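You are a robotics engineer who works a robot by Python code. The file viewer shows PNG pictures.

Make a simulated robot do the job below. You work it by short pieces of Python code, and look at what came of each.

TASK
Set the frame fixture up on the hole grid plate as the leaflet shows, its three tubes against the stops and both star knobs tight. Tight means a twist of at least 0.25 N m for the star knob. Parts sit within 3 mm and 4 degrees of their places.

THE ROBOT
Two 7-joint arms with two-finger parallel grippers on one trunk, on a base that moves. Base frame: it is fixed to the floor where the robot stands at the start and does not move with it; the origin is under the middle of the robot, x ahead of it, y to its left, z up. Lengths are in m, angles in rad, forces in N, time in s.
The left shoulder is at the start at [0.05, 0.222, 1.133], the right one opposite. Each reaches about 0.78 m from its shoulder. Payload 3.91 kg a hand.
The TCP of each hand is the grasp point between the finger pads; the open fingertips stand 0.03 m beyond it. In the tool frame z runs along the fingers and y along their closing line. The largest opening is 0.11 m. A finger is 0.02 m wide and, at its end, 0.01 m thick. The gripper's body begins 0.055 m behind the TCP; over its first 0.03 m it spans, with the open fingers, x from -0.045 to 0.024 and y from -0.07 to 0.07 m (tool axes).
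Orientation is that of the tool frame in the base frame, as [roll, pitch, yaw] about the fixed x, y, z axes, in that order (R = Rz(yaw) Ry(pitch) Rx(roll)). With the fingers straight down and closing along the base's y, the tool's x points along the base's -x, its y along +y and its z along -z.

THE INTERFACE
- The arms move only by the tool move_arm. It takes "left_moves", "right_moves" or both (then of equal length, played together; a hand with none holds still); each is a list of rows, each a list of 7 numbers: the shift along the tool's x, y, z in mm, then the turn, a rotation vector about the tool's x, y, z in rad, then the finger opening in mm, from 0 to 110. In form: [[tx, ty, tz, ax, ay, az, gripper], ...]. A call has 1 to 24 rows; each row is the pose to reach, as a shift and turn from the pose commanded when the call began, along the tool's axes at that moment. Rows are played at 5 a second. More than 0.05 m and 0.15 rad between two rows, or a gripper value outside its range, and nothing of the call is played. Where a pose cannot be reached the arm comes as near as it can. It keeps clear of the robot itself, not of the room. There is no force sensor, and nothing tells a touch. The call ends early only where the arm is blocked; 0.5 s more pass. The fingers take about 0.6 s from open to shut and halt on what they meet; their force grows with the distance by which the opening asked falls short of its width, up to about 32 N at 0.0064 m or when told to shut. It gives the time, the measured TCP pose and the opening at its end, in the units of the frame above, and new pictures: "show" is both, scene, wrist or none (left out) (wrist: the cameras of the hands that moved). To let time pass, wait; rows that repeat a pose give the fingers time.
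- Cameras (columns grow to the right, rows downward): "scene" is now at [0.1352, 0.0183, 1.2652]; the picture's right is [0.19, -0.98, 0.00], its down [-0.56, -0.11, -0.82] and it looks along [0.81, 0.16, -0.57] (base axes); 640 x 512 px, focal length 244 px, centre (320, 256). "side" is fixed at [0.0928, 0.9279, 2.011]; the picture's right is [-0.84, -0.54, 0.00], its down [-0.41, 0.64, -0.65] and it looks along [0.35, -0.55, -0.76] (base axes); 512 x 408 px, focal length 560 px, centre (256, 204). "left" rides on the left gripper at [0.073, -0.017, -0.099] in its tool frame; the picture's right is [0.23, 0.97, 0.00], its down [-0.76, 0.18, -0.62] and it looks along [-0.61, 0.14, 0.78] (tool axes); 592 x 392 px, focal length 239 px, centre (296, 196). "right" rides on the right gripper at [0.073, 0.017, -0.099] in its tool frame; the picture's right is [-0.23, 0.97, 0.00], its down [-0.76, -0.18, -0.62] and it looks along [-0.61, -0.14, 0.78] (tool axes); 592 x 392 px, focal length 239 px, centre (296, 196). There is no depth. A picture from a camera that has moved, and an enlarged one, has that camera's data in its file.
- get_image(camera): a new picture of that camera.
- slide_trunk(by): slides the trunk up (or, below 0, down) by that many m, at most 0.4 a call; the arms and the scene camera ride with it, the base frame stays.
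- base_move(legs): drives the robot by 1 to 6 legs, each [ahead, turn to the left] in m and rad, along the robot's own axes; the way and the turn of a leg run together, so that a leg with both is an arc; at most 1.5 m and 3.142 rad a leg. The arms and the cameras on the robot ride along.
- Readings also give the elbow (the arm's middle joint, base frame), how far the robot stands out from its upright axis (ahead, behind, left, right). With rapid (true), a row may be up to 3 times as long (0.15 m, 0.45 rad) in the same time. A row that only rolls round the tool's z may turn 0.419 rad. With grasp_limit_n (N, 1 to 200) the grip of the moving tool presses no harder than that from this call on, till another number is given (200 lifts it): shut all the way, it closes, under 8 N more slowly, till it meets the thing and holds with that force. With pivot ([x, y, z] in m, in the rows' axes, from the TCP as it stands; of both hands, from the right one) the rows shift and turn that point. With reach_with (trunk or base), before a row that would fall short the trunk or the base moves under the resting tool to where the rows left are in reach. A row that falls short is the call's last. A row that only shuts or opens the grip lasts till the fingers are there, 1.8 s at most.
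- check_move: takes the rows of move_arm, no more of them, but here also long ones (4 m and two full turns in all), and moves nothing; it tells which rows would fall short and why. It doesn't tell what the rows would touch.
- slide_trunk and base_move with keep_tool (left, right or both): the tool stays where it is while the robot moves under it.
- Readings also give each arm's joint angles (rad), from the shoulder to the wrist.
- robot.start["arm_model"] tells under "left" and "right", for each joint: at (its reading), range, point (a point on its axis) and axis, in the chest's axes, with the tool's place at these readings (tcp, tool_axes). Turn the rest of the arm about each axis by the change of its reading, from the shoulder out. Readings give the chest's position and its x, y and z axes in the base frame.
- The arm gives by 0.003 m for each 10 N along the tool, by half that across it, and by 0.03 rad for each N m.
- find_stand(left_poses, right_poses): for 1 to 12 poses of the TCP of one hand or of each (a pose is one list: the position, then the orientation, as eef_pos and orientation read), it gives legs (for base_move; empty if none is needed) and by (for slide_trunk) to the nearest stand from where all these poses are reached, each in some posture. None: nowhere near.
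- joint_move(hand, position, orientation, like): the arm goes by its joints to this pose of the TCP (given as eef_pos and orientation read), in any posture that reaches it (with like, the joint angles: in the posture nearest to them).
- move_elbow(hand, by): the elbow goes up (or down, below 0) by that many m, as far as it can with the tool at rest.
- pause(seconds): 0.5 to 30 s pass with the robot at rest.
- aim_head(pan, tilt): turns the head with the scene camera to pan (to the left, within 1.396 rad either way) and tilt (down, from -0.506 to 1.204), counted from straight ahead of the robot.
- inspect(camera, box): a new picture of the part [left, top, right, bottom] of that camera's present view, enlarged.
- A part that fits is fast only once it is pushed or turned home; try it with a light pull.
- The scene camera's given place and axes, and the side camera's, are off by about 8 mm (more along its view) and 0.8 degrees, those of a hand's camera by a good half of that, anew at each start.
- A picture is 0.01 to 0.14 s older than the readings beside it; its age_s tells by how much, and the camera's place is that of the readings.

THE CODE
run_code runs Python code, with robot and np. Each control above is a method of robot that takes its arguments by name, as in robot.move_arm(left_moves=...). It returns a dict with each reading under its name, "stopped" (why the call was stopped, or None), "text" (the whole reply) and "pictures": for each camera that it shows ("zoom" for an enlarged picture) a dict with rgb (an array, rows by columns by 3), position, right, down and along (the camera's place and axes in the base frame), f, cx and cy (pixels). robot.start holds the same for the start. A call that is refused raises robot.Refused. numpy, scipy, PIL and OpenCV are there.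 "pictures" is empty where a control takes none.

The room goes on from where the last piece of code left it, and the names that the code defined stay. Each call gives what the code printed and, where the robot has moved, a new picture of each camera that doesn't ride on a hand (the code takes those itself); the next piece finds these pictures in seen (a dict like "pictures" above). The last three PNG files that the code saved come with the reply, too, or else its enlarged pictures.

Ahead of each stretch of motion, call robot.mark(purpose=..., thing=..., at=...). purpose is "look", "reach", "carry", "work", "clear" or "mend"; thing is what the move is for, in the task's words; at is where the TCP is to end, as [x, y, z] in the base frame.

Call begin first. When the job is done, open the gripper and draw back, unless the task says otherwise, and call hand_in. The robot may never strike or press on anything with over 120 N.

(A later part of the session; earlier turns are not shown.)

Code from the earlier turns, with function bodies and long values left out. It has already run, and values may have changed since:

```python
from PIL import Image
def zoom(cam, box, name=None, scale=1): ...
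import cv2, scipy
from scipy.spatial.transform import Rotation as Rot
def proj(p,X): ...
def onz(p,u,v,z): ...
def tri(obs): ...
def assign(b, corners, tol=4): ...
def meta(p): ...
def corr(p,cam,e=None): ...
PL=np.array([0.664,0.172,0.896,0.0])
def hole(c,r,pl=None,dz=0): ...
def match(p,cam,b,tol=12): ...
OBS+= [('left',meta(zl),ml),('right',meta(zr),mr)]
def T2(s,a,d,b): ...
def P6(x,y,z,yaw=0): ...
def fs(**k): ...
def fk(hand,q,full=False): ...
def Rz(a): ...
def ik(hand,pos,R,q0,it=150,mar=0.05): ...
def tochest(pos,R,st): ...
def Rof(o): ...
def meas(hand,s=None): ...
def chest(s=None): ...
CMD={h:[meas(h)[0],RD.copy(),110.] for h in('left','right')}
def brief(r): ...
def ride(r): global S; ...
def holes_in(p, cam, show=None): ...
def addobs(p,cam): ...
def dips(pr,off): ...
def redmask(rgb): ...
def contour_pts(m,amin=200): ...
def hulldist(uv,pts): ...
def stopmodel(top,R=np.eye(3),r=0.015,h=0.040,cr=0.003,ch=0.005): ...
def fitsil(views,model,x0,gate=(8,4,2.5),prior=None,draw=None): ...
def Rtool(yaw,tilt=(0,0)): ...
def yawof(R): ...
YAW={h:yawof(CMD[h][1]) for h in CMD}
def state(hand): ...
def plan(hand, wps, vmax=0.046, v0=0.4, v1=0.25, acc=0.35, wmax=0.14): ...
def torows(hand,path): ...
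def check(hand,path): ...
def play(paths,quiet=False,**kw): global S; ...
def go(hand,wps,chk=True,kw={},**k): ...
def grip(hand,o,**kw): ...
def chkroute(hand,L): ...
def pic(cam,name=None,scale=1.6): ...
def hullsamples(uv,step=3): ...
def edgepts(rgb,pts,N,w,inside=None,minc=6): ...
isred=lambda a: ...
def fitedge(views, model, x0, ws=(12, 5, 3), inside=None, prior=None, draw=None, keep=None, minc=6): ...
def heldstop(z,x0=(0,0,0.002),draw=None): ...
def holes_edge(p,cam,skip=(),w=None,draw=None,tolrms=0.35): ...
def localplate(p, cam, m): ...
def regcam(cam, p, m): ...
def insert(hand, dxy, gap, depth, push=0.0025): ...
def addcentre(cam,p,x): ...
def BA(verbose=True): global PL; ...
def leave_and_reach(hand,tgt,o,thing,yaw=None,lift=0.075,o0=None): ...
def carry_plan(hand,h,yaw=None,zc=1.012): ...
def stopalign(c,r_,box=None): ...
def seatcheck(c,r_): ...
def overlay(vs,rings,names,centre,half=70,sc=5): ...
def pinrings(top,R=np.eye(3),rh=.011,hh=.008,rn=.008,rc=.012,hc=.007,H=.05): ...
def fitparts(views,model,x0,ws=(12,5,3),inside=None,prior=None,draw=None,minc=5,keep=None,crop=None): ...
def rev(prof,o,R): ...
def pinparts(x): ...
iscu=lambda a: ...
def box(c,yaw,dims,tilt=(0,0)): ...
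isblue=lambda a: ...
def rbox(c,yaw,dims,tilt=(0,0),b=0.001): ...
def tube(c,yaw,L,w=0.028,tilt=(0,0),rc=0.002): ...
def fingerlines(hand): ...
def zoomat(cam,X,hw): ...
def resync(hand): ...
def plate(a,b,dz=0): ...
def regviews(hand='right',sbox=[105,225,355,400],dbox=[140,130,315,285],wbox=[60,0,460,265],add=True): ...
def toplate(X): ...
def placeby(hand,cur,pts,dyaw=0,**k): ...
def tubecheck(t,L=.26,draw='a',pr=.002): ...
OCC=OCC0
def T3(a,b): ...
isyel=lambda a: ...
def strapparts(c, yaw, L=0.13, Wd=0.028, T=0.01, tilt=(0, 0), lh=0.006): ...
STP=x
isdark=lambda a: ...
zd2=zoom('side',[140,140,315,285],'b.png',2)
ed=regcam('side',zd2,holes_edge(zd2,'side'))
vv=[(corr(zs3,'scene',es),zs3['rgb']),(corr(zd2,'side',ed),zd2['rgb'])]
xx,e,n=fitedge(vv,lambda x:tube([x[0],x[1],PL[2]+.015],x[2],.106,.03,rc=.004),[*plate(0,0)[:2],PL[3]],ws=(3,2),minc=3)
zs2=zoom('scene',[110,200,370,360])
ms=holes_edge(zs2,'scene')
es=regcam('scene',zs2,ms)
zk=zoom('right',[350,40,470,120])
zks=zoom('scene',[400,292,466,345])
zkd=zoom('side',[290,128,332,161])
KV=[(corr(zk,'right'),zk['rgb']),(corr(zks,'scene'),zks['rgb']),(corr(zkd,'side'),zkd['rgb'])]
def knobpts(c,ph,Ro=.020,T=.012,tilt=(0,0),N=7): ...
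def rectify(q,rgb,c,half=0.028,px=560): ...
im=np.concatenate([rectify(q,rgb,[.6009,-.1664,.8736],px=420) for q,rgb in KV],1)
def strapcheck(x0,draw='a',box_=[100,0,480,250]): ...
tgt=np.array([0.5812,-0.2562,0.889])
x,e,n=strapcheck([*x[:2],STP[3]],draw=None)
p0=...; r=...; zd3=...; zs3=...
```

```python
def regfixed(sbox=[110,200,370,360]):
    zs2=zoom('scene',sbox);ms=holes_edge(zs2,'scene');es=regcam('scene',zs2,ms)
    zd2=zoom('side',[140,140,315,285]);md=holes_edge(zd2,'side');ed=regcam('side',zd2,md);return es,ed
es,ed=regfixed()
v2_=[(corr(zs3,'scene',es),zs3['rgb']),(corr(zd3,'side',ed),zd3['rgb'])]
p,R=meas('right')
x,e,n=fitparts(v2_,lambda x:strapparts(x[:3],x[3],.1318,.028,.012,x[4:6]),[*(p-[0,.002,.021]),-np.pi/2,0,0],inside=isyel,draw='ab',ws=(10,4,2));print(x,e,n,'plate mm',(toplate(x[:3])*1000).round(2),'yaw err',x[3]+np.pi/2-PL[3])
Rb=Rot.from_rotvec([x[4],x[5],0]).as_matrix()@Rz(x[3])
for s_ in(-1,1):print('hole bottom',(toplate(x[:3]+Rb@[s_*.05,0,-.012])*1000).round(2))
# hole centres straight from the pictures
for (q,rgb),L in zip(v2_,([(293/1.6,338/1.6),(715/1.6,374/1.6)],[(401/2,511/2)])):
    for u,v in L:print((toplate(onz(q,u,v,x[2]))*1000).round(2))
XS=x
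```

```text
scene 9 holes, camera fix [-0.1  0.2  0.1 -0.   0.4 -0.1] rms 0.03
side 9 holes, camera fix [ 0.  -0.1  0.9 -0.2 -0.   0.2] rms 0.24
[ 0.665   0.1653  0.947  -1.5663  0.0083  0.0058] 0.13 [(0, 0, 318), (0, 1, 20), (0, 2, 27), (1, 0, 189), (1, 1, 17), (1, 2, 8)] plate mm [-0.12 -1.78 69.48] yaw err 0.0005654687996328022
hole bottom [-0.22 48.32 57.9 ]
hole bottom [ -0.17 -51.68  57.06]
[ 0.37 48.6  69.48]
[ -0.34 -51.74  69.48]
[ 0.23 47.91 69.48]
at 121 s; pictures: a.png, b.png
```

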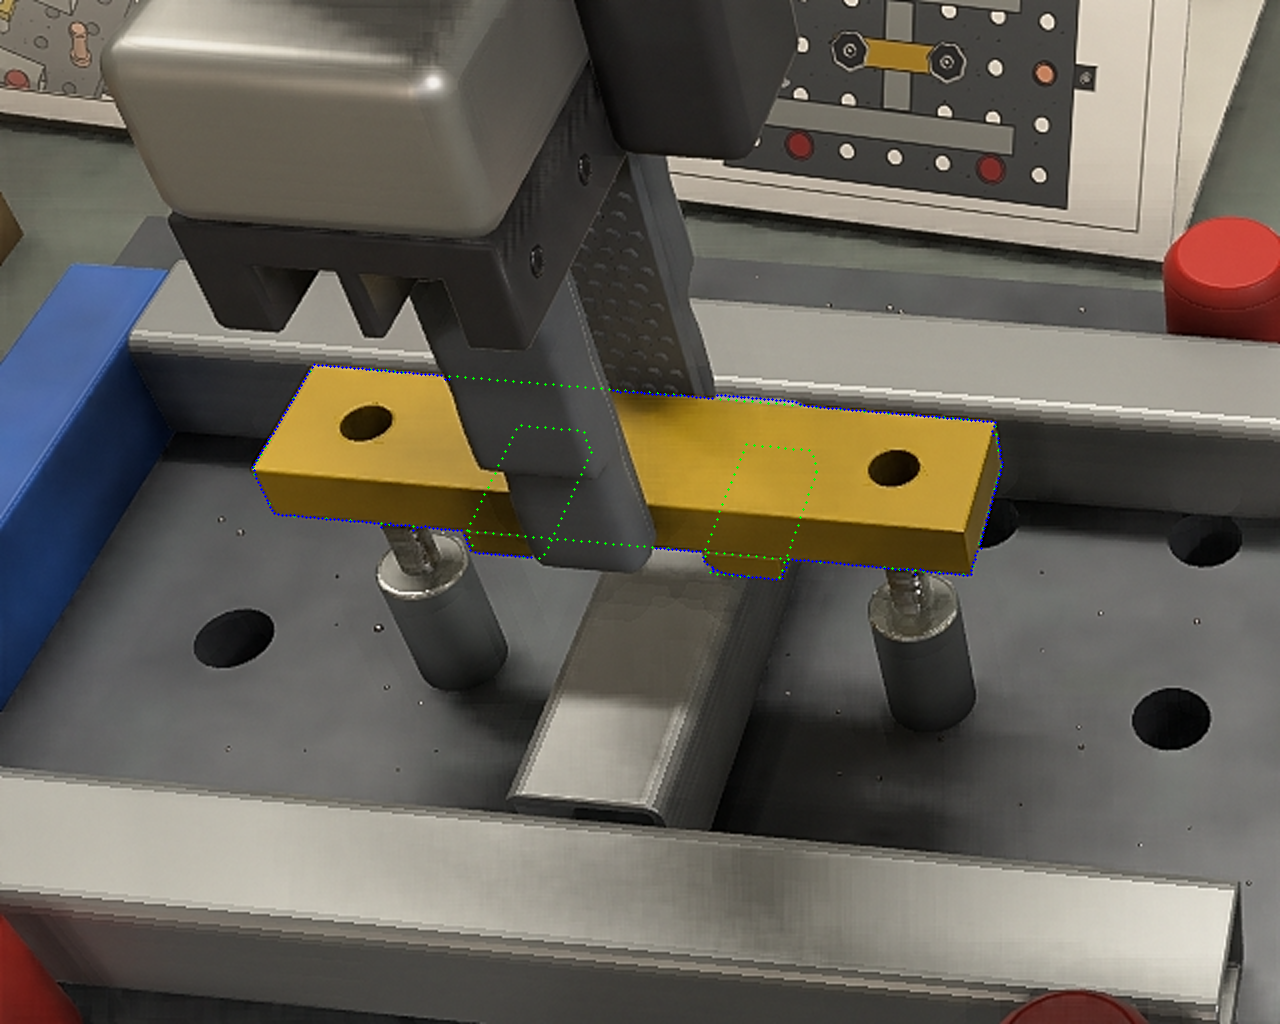

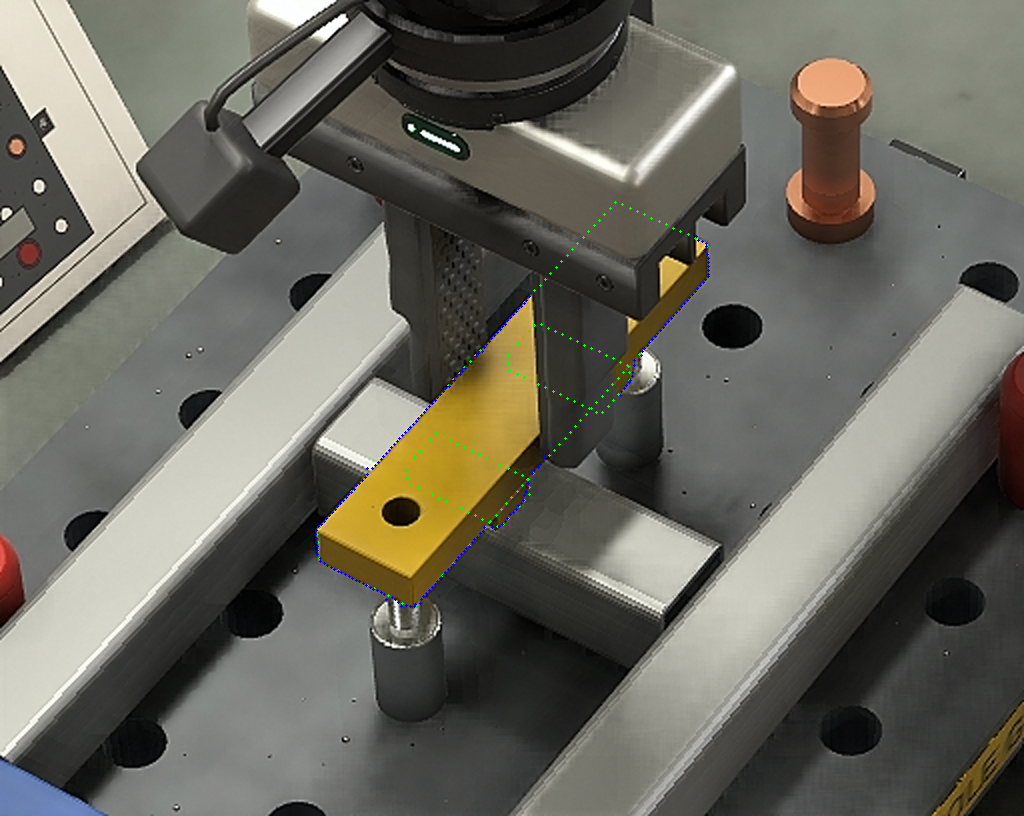

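```python
cur=np.array([-0.1,-1.75,69.5]);e0=meas('right')[0]-CMD['right'][0]
r=placeby('right',cur,[(0,0,66),(0,0,58)],vmax=.006,v1=0.5,kw=dict(quiet=True));lag=(meas('right')[0]-CMD['right'][0]-e0)*1000;print('lag',lag.round(1))
def strapfit(z0,draw='ab'):
    zd3=zoomat('side',plate(0,0,z0),50);zs3=zoomat('scene',plate(0,0,z0),70)
    v2_=[(corr(zs3,'scene',es),zs3['rgb']),(corr(zd3,'side',ed),zd3['rgb'])]
    x,e,n=fitparts(v2_,lambda x:strapparts(x[:3],x[3],.1318,.028,.012,x[4:6])[:1],[*plate(0,0,z0),-np.pi/2,0,0],inside=isyel,draw=draw,ws=(14,5,2));print(e,n,'plate mm',(toplate(x[:3])*1000).round(2),'yaw err',round(x[3]+np.pi/2-PL[3],4),'tilt',x[4:6]);return x
x=strapfit(.058,None)
if not r['stopped'] and toplate(x[:3])[2]<0.0605 and abs(x[4])<0.03:
    r=placeby('right',np.array([0,0,58]),[(0,0,41)],vmax=.009,v0=.6,v1=.25);print('lag',((meas('right')[0]-CMD['right'][0]-e0)*1000).round(1))
    x=strapfit(.042)
```

```text
lag [ 1.1  0.3 -0. ]
0.17 [(0, 0, 314), (1, 0, 195)] plate mm [ 0.73 -0.16 58.51] yaw err 0.0009 tilt [0.0071 0.0085]
t 123.3 stopped None
left [0.44   0.5697 1.0192] yaw 46.16 open 0.0459 meas-cmd [-0.2  0.2 -0.8] [ 0.4 -1.  -1. ] q [1.386, 2.025, -1.21, 1.885, -1.431, 1.728, -2.557]
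right [0.6666 0.169  0.9403] yaw -89.87 open 0.0273 meas-cmd [ 1.4  0.2 -0.8] [-1.9  1.6 -1.7] q [1.524, -0.162, -1.52, 1.262, -1.63, 1.613, -0.045]
chest [0.2797, 0.0001, 1.1339] [0.2769, -0.0022, 0.109]
lag [ 1.4  0.7 -0.6]
0.14 [(0, 0, 303), (1, 0, 195)] plate mm [ 0.89  0.12 42.33] yaw err -0.0005 tilt [ 0.0049 -0.0008]
at 123 s; pictures: scene, side, a.png, b.png
```

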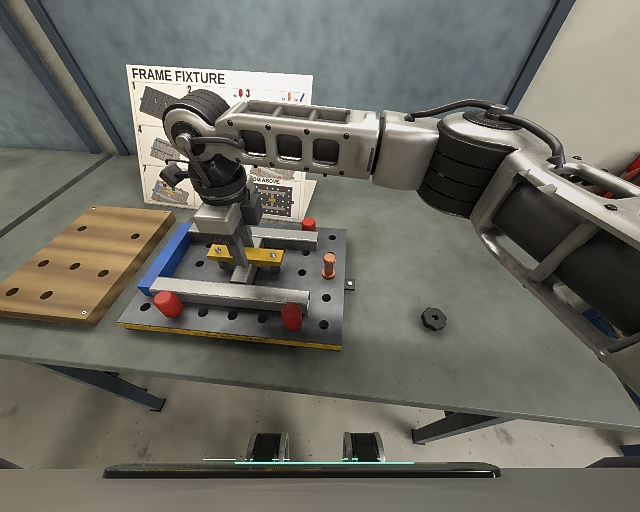

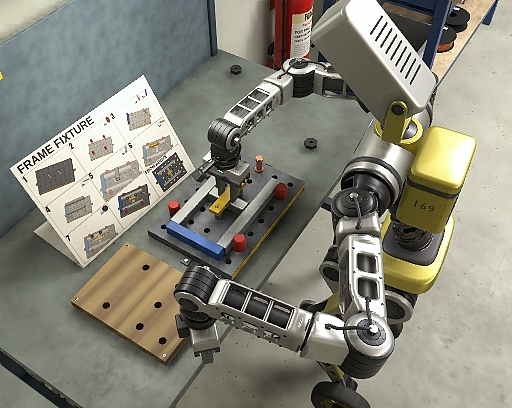

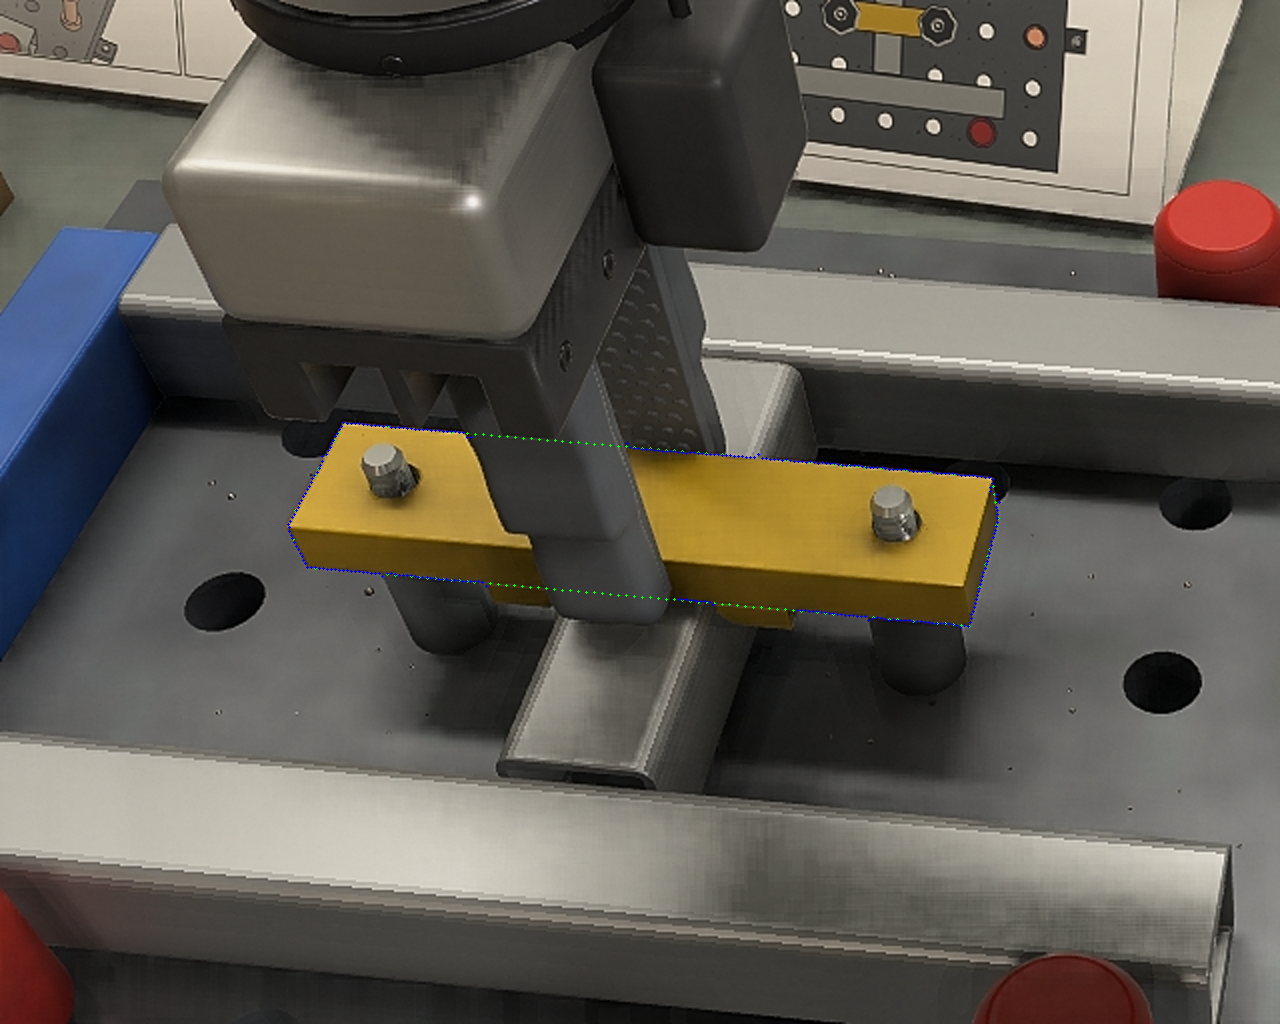

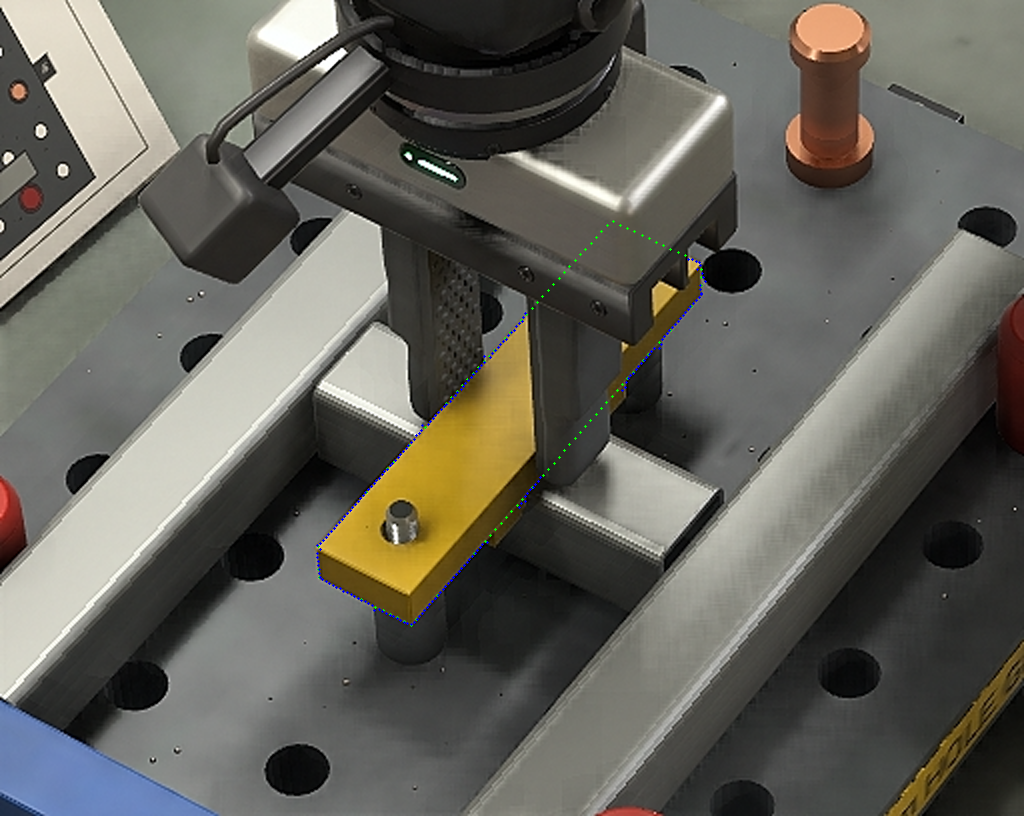

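```python
KV=[(corr(zk,'right'),zk['rgb']),(corr(zks,'scene'),zks['rgb']),(corr(zkd,'side'),zkd['rgb'])]
isdark=lambda a:a.mean(-1)<90
x,e,n=fitedge(KV,lambda x:knobpts(x[:3],x[3],x[4],x[5]),[.6013,-.1662,.8735,0.43,.02,.012],ws=(6,3,2),minc=4);print(x,e,n);K1=x
ph=K1[3];cands=np.array([ph+k*np.pi/7-np.pi/2 for k in range(0,14)]);print(cands.round(3))
yk=cands[np.argmin(np.abs(cands-0.2))];print(yk)
tgt=np.array([K1[0],K1[1],0.8895])
robot.mark(purpose='clear',thing='clamp strap',at=[float(v) for v in CMD['right'][0]+[0,0,.05]])
grip('right',46,quiet=True);p0=CMD['right'][0].copy()
robot.mark(purpose='reach',thing='star knob',at=[float(v) for v in tgt])
r=go('right',[dict(p=p0+[0,0,.05],r=.025),dict(p=tgt+[0,0,.085],yaw=yk,o=58,r=.04),dict(p=tgt+[0,0,.026])])
def knobfit(views,x0,draw=None,ws=(10,5,2),tilt=False,prior=None):
    if tilt: return fitedge(views,lambda x:knobpts(x[:3],x[3],K1[4],K1[5],x[4:6]),x0,ws=ws,minc=4,draw=draw,prior=prior)
    return fitedge(views,lambda x:knobpts(x[:3],x[3],K1[4],K1[5]),x0,ws=ws,minc=4,draw=draw,prior=prior)
zk2=zoom('right',[200,60,400,192]);p,R=meas('right')
x,e,n=knobfit([(corr(zk2,'right'),zk2['rgb'])],K1[:4],draw='a',prior=np.array([1,1,.0005,1]));print(x,e,n,'in tool',(R.T@(x[:3]-p)*1000).round(1),'yaw',yawof(R))
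x=strapfit(.042,'bc')
```

```text
[ 0.6015 -0.1659  0.8733  0.4067  0.0199  0.013 ] 0.61 [193, 207, 143]
[-1.164 -0.715 -0.266  0.182  0.631  1.08   1.529  1.978  2.426  2.875  3.324  3.773  4.222  4.67 ]
0.1823471973990487
17 rows: every row is in reach
t 127.9 stopped None
left [0.4399 0.5696 1.0192] yaw 46.16 open 0.0459 meas-cmd [-0.3  0.1 -0.8] [ 0.4 -1.  -1. ] q [1.386, 2.025, -1.211, 1.885, -1.431, 1.728, -2.557]
right [ 0.6005 -0.1655  0.914 ] yaw 10.29 open 0.0576 meas-cmd [-1.   0.4 -1.5] [ 2.7 -5.6 -2.7] q [1.325, 1.065, -1.428, 2.384, -1.709, 1.604, -1.904]
chest [0.2796, -0.0, 1.1338] [0.2769, -0.0022, 0.109]
[ 0.6024 -0.1655  0.8724  0.3981] 0.41 [191] in tool [-1.6 -0.4 41.7] yaw 0.179592653589793
0.13 [(0, 0, 372), (1, 0, 264)] plate mm [ 0.95  0.14 42.04] yaw err -0.0008 tilt [0.0002 0.0023]
at 128 s; pictures: scene, side, a.png, b.png, c.png
```

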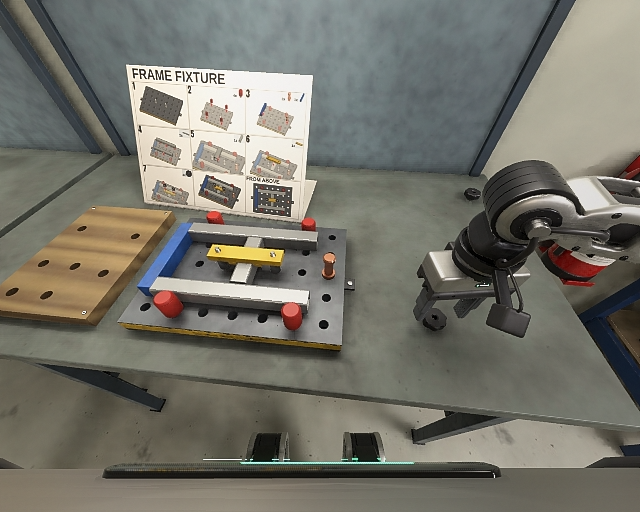

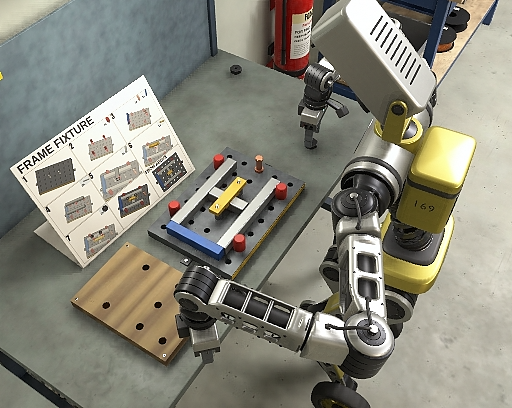

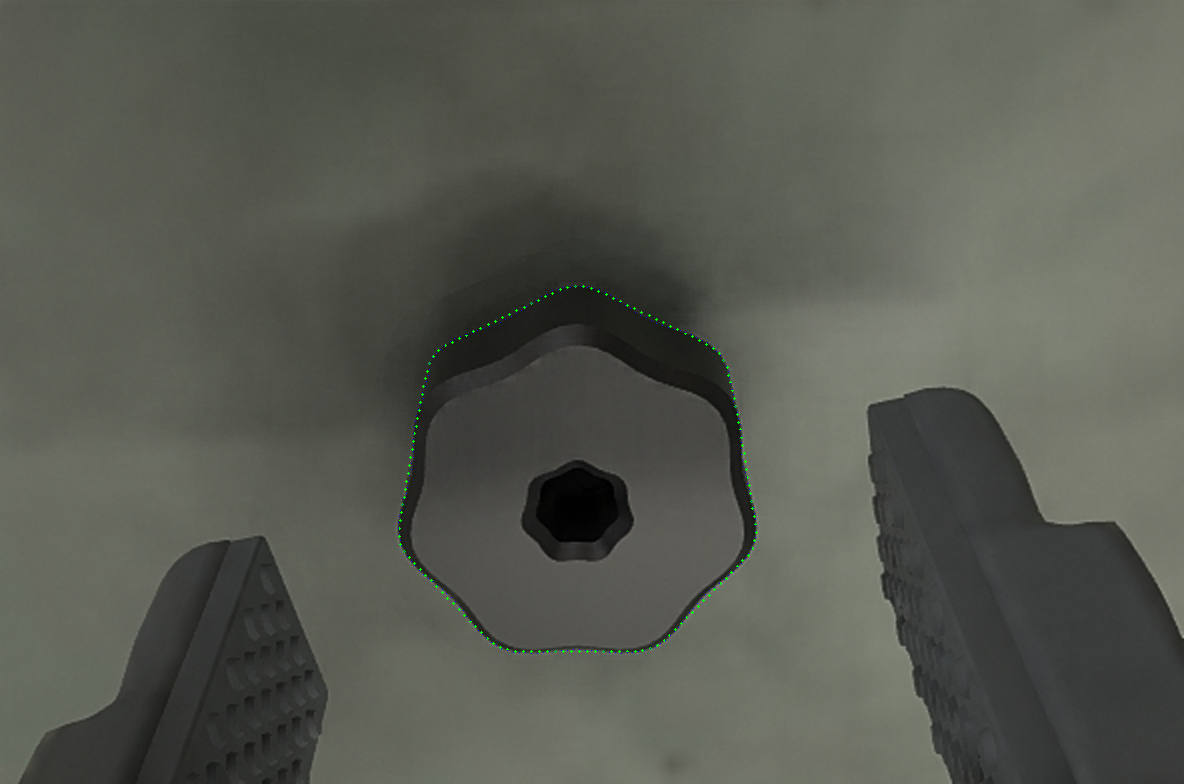

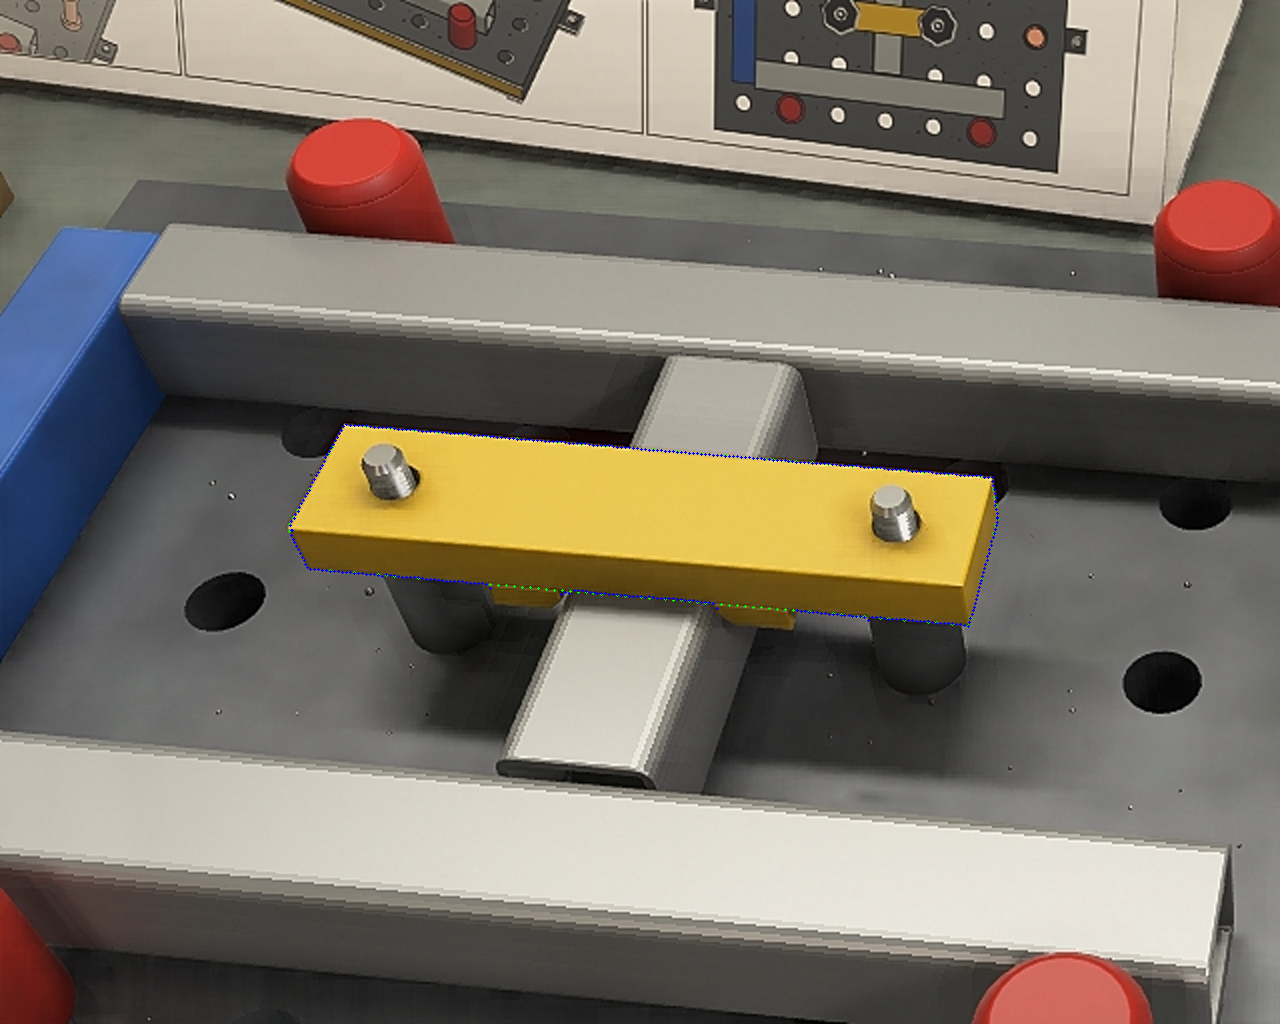

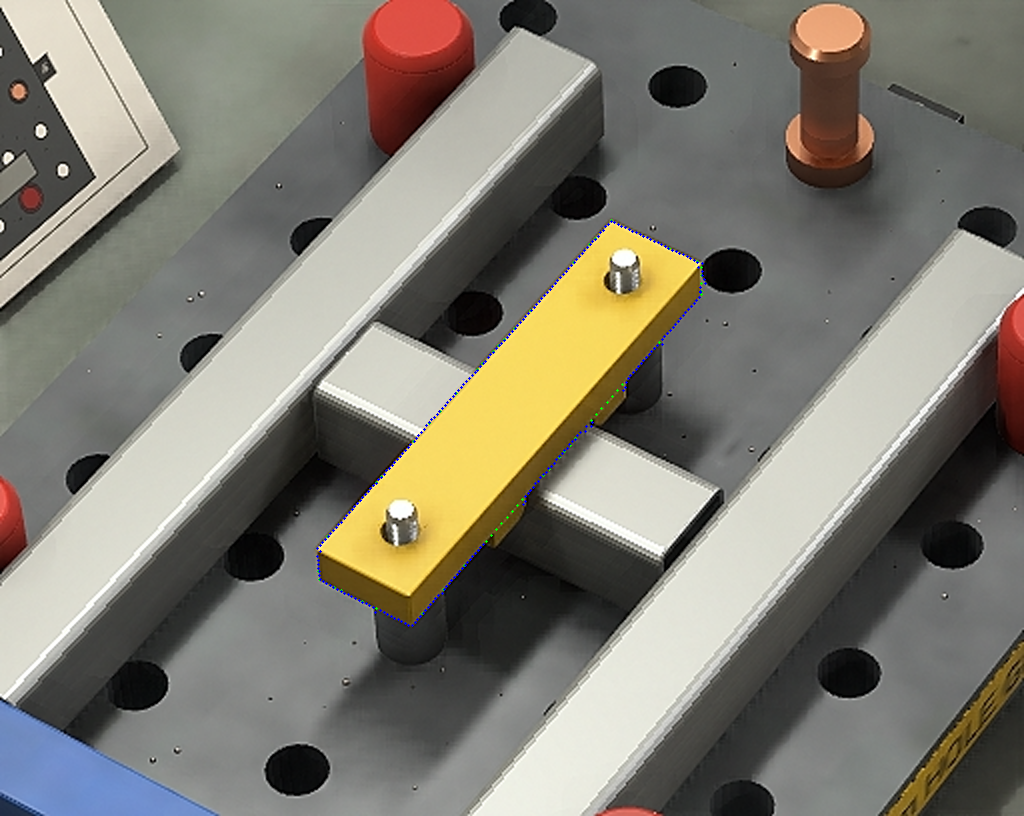

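```python
zd3=zoomat('side',plate(0,0,.042),50);zs3=zoomat('scene',plate(0,0,.042),70)
for a,b in(((382,457),(401,509)),((892,498),(624,258))):
    X,res=tri([(corr(zs3,'scene',es),a[0]/2,a[1]/2),(corr(zd3,'side',ed),b[0]/2,b[1]/2)]);print('stud top',(toplate(X)*1000).round(2),res)
tgt=tgt+R@np.array([-0.0010,-0.0008,0])+[0,0,0.0005]
r=go('right',[dict(p=tgt,o=52,yaw=yk-0.003)],vmax=.015,chk=False,kw=dict(quiet=True))
zk2=zoom('right',[200,80,400,212]);p,R=meas('right')
x,e,n=knobfit([(corr(zk2,'right'),zk2['rgb'])],K1[:4],prior=np.array([1,1,.0005,1]));print(x,e,n,'in tool',(R.T@(x[:3]-p)*1000).round(1),'yaw',yawof(R))
if not r['stopped'] and e<0.9:
    r=grip('right',0,quiet=True);print(r['right_opening'],r['right_eef_pos'])
    if 0.033<r['right_opening']<0.042:
        p0=CMD['right'][0].copy();h=plate(0,-0.05,0.0515+0.007+0.0225+0.0165)
        robot.mark(purpose='carry',thing='star knob',at=[float(v) for v in plate(0,-0.05,0.087)])
        r=go('right',[dict(p=p0+[0.003,0,.105],r=.05),dict(p=[h[0],h[1],.997],yaw=1.2,r=.02),dict(p=h)],v0=0.25)
        zw=zoom('right',[200,80,400,212],'a.png',1.6);zd3=zoomat('side',h-[0,0,.03],42);Image.fromarray(zd3['rgb']).resize((1024,816),Image.LANCZOS).save('b.png')
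        zs3=zoomat('scene',h-[0,0,.035],53);Image.fromarray(zs3['rgb']).resize((1024,819),Image.LANCZOS).save('c.png')
```

```text
stud top [ 0.15 49.77 50.41] [np.float64(0.0001950809578367925), np.float64(0.00019508095783673626)]
stud top [  0.31 -50.31  50.28] [np.float64(9.677429774494584e-05), np.float64(9.677429774491768e-05)]
[ 0.6027 -0.1666  0.8712  0.3974] 0.43 [208] in tool [-0.5  1.1 18.2] yaw 0.179592653589793
0.0364 [0.6025, -0.1679, 0.8894]
12 rows: every row is in reach
t 133.0 stopped None
left [0.44   0.5696 1.0192] yaw 46.16 open 0.0459 meas-cmd [-0.2  0.1 -0.8] [ 0.4 -1.  -1. ] q [1.388, 2.023, -1.213, 1.885, -1.431, 1.728, -2.557]
right [0.6666 0.1162 0.9739] yaw 68.45 open 0.0364 meas-cmd [ 1.3 -0.8 -1.2] [ 1.4 -2.2 -5.4] q [1.548, 0.017, -1.447, 1.491, -1.606, 1.691, -2.761]
chest [0.2797, -0.0, 1.1341] [0.2769, -0.0022, 0.109]
at 133 s; pictures: scene, side, a.png, b.png, c.png
```

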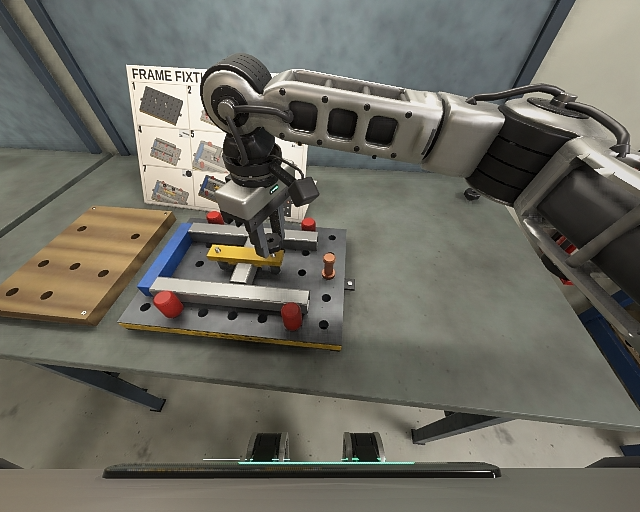

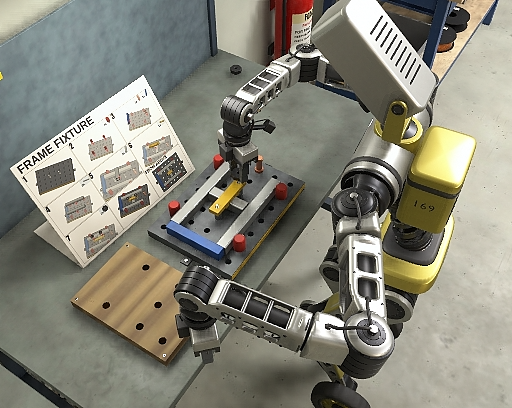

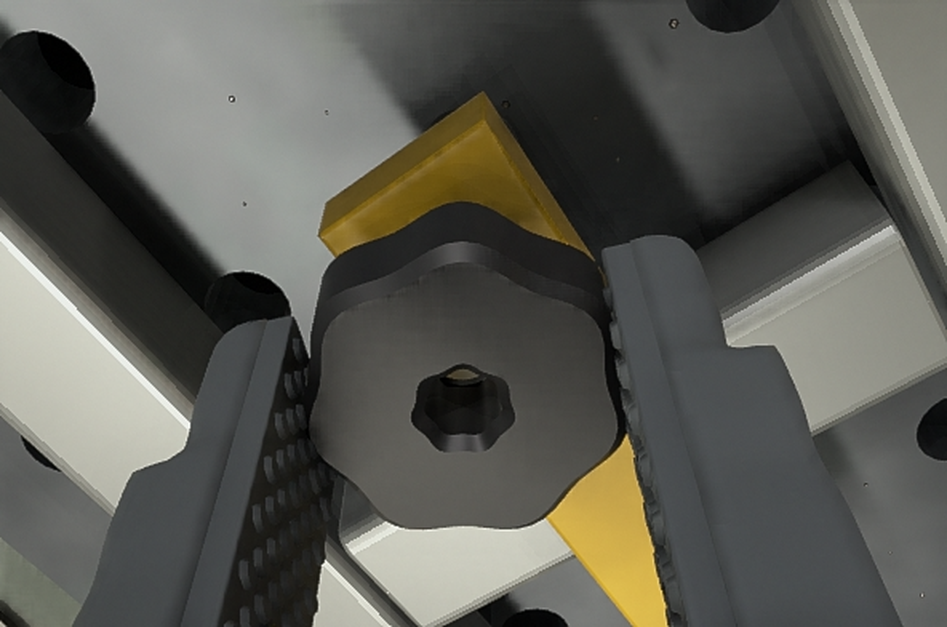

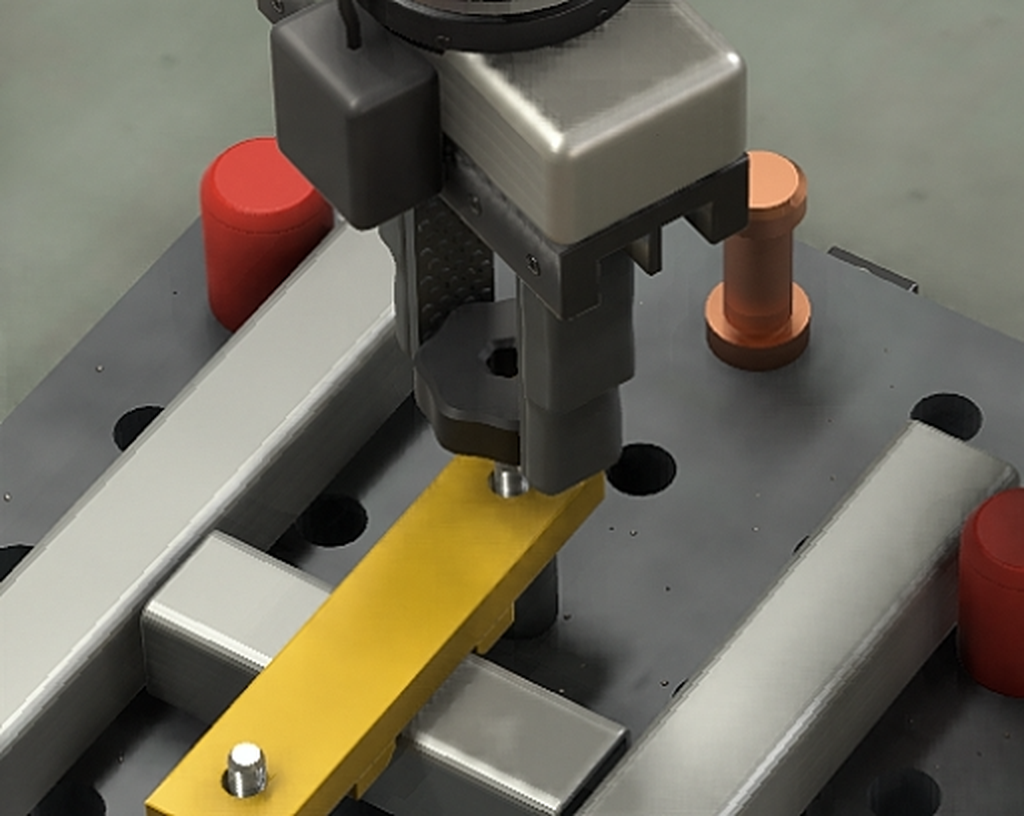

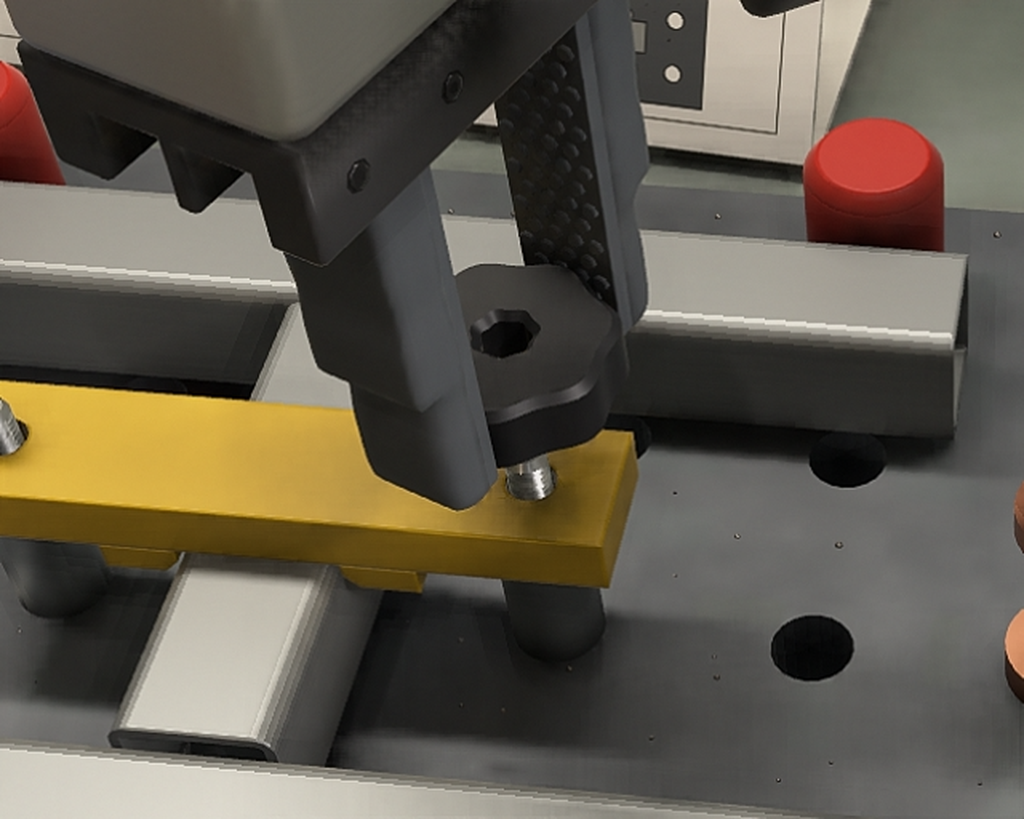

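```python
def regwrist():
    global OCC
    zw2=zoom('right',[60,0,460,265]);O=set(OCC);OCC=O-{(c,3) for c in range(1,6)}-{(c,1) for c in range(1,6)};m=holes_edge(zw2,'right',tolrms=0.5);OCC=O
    return regcam('right',zw2,m) if len(m)>=3 else None
el=regwrist();p,R=meas('right')
X,res=tri([(corr(zs3,'scene',es),505/1.6,333/1.6),(corr(zw,'right',el),463/1.6,413/1.6)]);print((toplate(X)*1000).round(2),res)
vk=[(corr(zw,'right',el),zw['rgb']),(corr(zs3,'scene',es),zs3['rgb']),(corr(zd3,'side',ed),zd3['rgb'])]
ph=0.3974+yawof(R)-0.1796
x,e,n=knobfit(vk,[*X,ph,0,0],draw='abc',tilt=True,ws=(6,3,2));print(x,e,n,(toplate(x[:3])*1000).round(2),'in tool',(R.T@(x[:3]-p)*1000).round(1))
x1,e,n=knobfit(vk[1:],[*X,ph],ws=(6,3,2));print('fixed cams',e,n,(toplate(x1[:3])*1000).round(2))
print('bottom',(toplate(x[:3]+Rot.from_rotvec([x[4],x[5],0]).apply([0,0,-.022]))*1000).round(2))
```

```text
right 9 holes, camera fix [-0.6 -0.6 -0.3 -3.1 -0.5  1.2] rms 0.07
[  1.04 -50.38  80.15] [np.float64(0.00010801958717447931), np.float64(0.00010801958717456756)]
[0.6664 0.1164 0.9572 1.4285 0.0109 0.0068] 0.6 [215, 97, 61] [  1.04 -50.64  79.64] in tool [-0.1  0.3 16.7]
fixed cams 0.51 [96, 61] [  1.03 -50.56  79.62]
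bottom [  0.89 -50.4   57.64]
at 133 s; pictures: a.png, b.png, c.png
```

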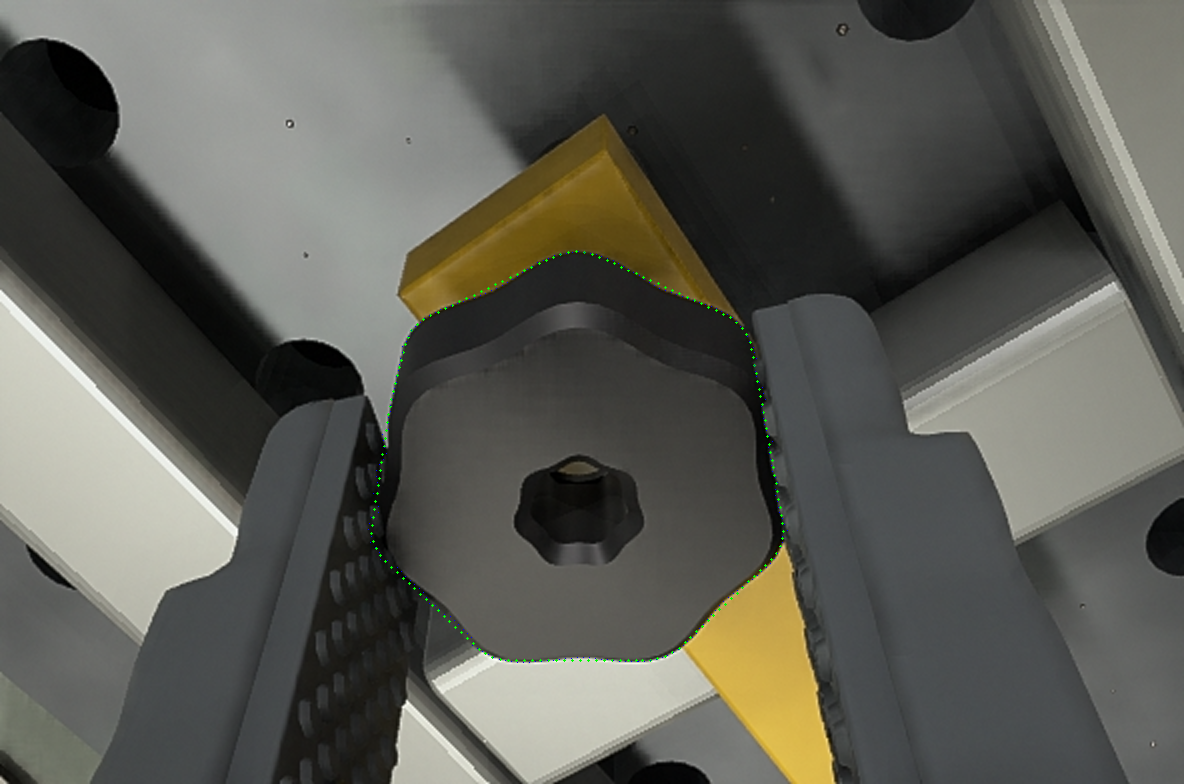

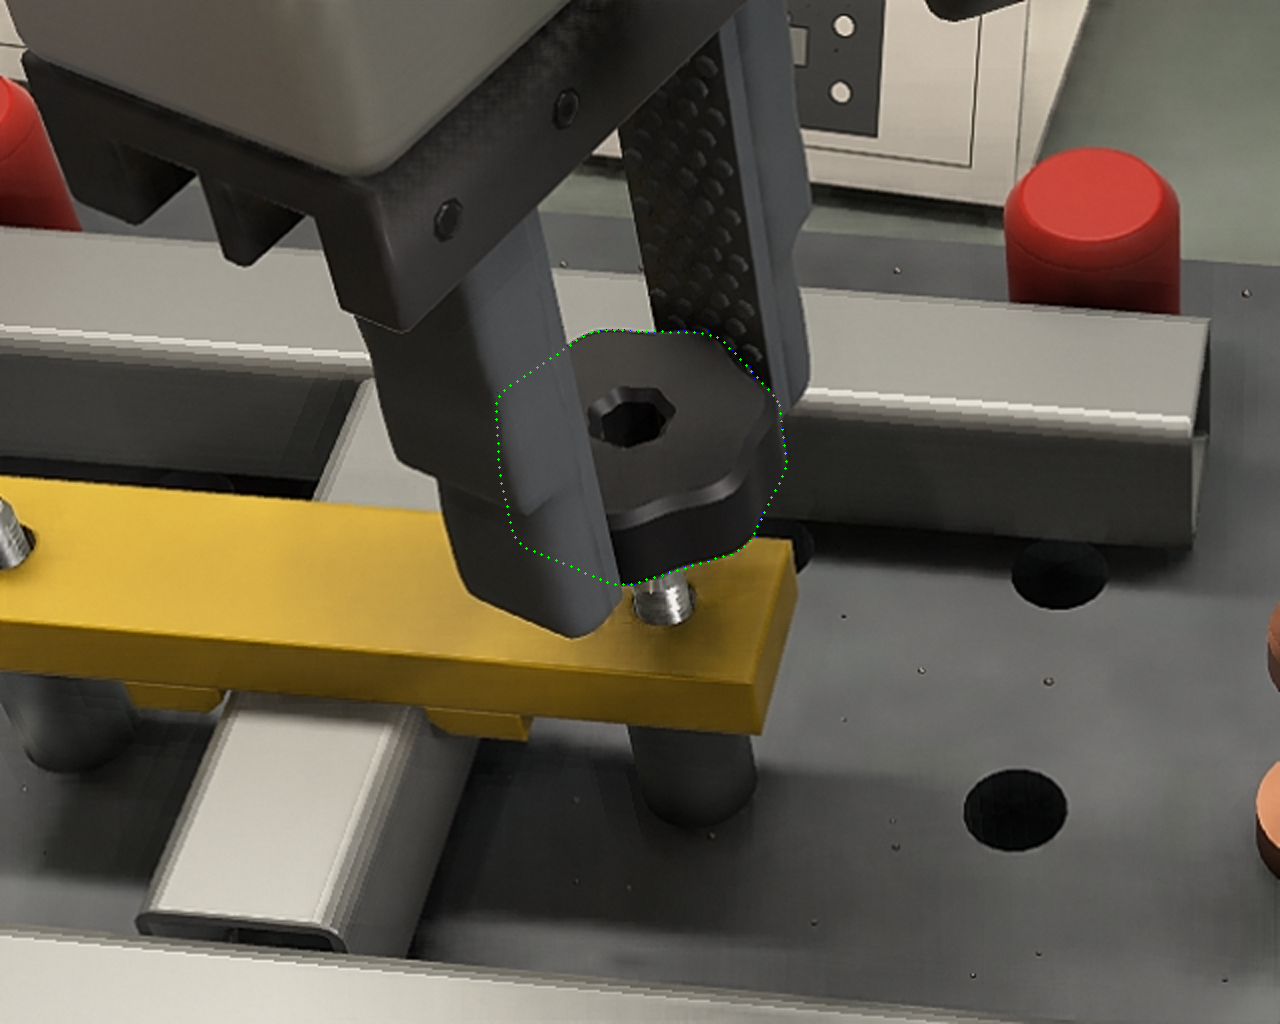

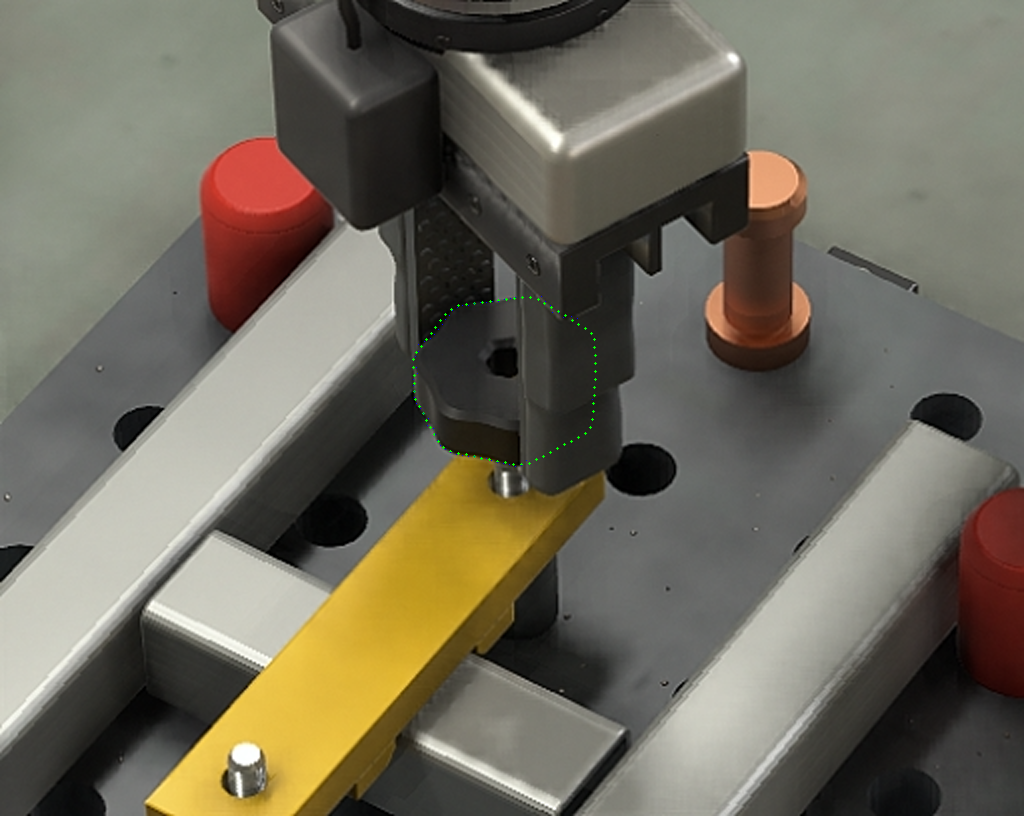

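```python
KOFF=R.T@(x[:3]-p);KPH=x[3]-YAW['right']
e0=meas('right')[0]-CMD['right'][0];r0=Rot.from_matrix(meas('right')[1]@CMD['right'][1].T).as_rotvec()
cur=np.array([1.0,-50.5,79.6])
r=placeby('right',cur,[(0.1,-50.1,75),(0.1,-50.1,68.5)],vmax=.005,v1=0.4);print('lag',((meas('right')[0]-CMD['right'][0]-e0)*1000).round(1))
def knobstate(b,z0,draw='abc',ph=None,use=(0,1,2)):
    p,R=meas('right');c=plate(0,b,z0)
    zw=zoom('right',[200,80,400,212]);zd3=zoomat('side',c,42);zs3=zoomat('scene',c,53);el=regwrist()
    vk=[(corr(zw,'right',el),zw['rgb']),(corr(zs3,'scene',es),zs3['rgb']),(corr(zd3,'side',ed),zd3['rgb'])]
    x,e,n=knobfit([vk[i] for i in use],[*c,KPH+YAW['right'] if ph is None else ph],draw=draw,ws=(12,6,3,2))
    print('knob top',(toplate(x[:3])*1000).round(2),'phase-yaw',round(x[3]-YAW['right'],3),'ref',round(KPH,3),e,n,'in tool',(R.T@(x[:3]-p)*1000).round(1));return x
x=knobstate(-.05,.070)
```

```text
t 134.0 stopped None
left [0.4401 0.5696 1.0192] yaw 46.16 open 0.0459 meas-cmd [-0.1  0.1 -0.8] [ 0.4 -1.  -1. ] q [1.388, 2.023, -1.213, 1.885, -1.431, 1.728, -2.557]
right [0.6662 0.1185 0.9639] yaw 68.33 open 0.0364 meas-cmd [ 1.8  1.1 -0.1] [ 2.2 -0.2 -7.4] q [1.531, 0.017, -1.461, 1.496, -1.62, 1.676, -2.758]
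chest [0.2797, -0.0, 1.1341] [0.2769, -0.0022, 0.109]
lag [0.5 1.9 1.1]
right 8 holes, camera fix [ 0.1 -1.4 -0.4 -1.2  1.1  0.1] rms 0.06
knob top [  0.12 -50.07  69.4 ] phase-yaw 0.224 ref 0.228 0.67 [204, 105, 62] in tool [ 1.7  0.1 16.9]
at 134 s; pictures: scene, side, a.png, b.png, c.png
```

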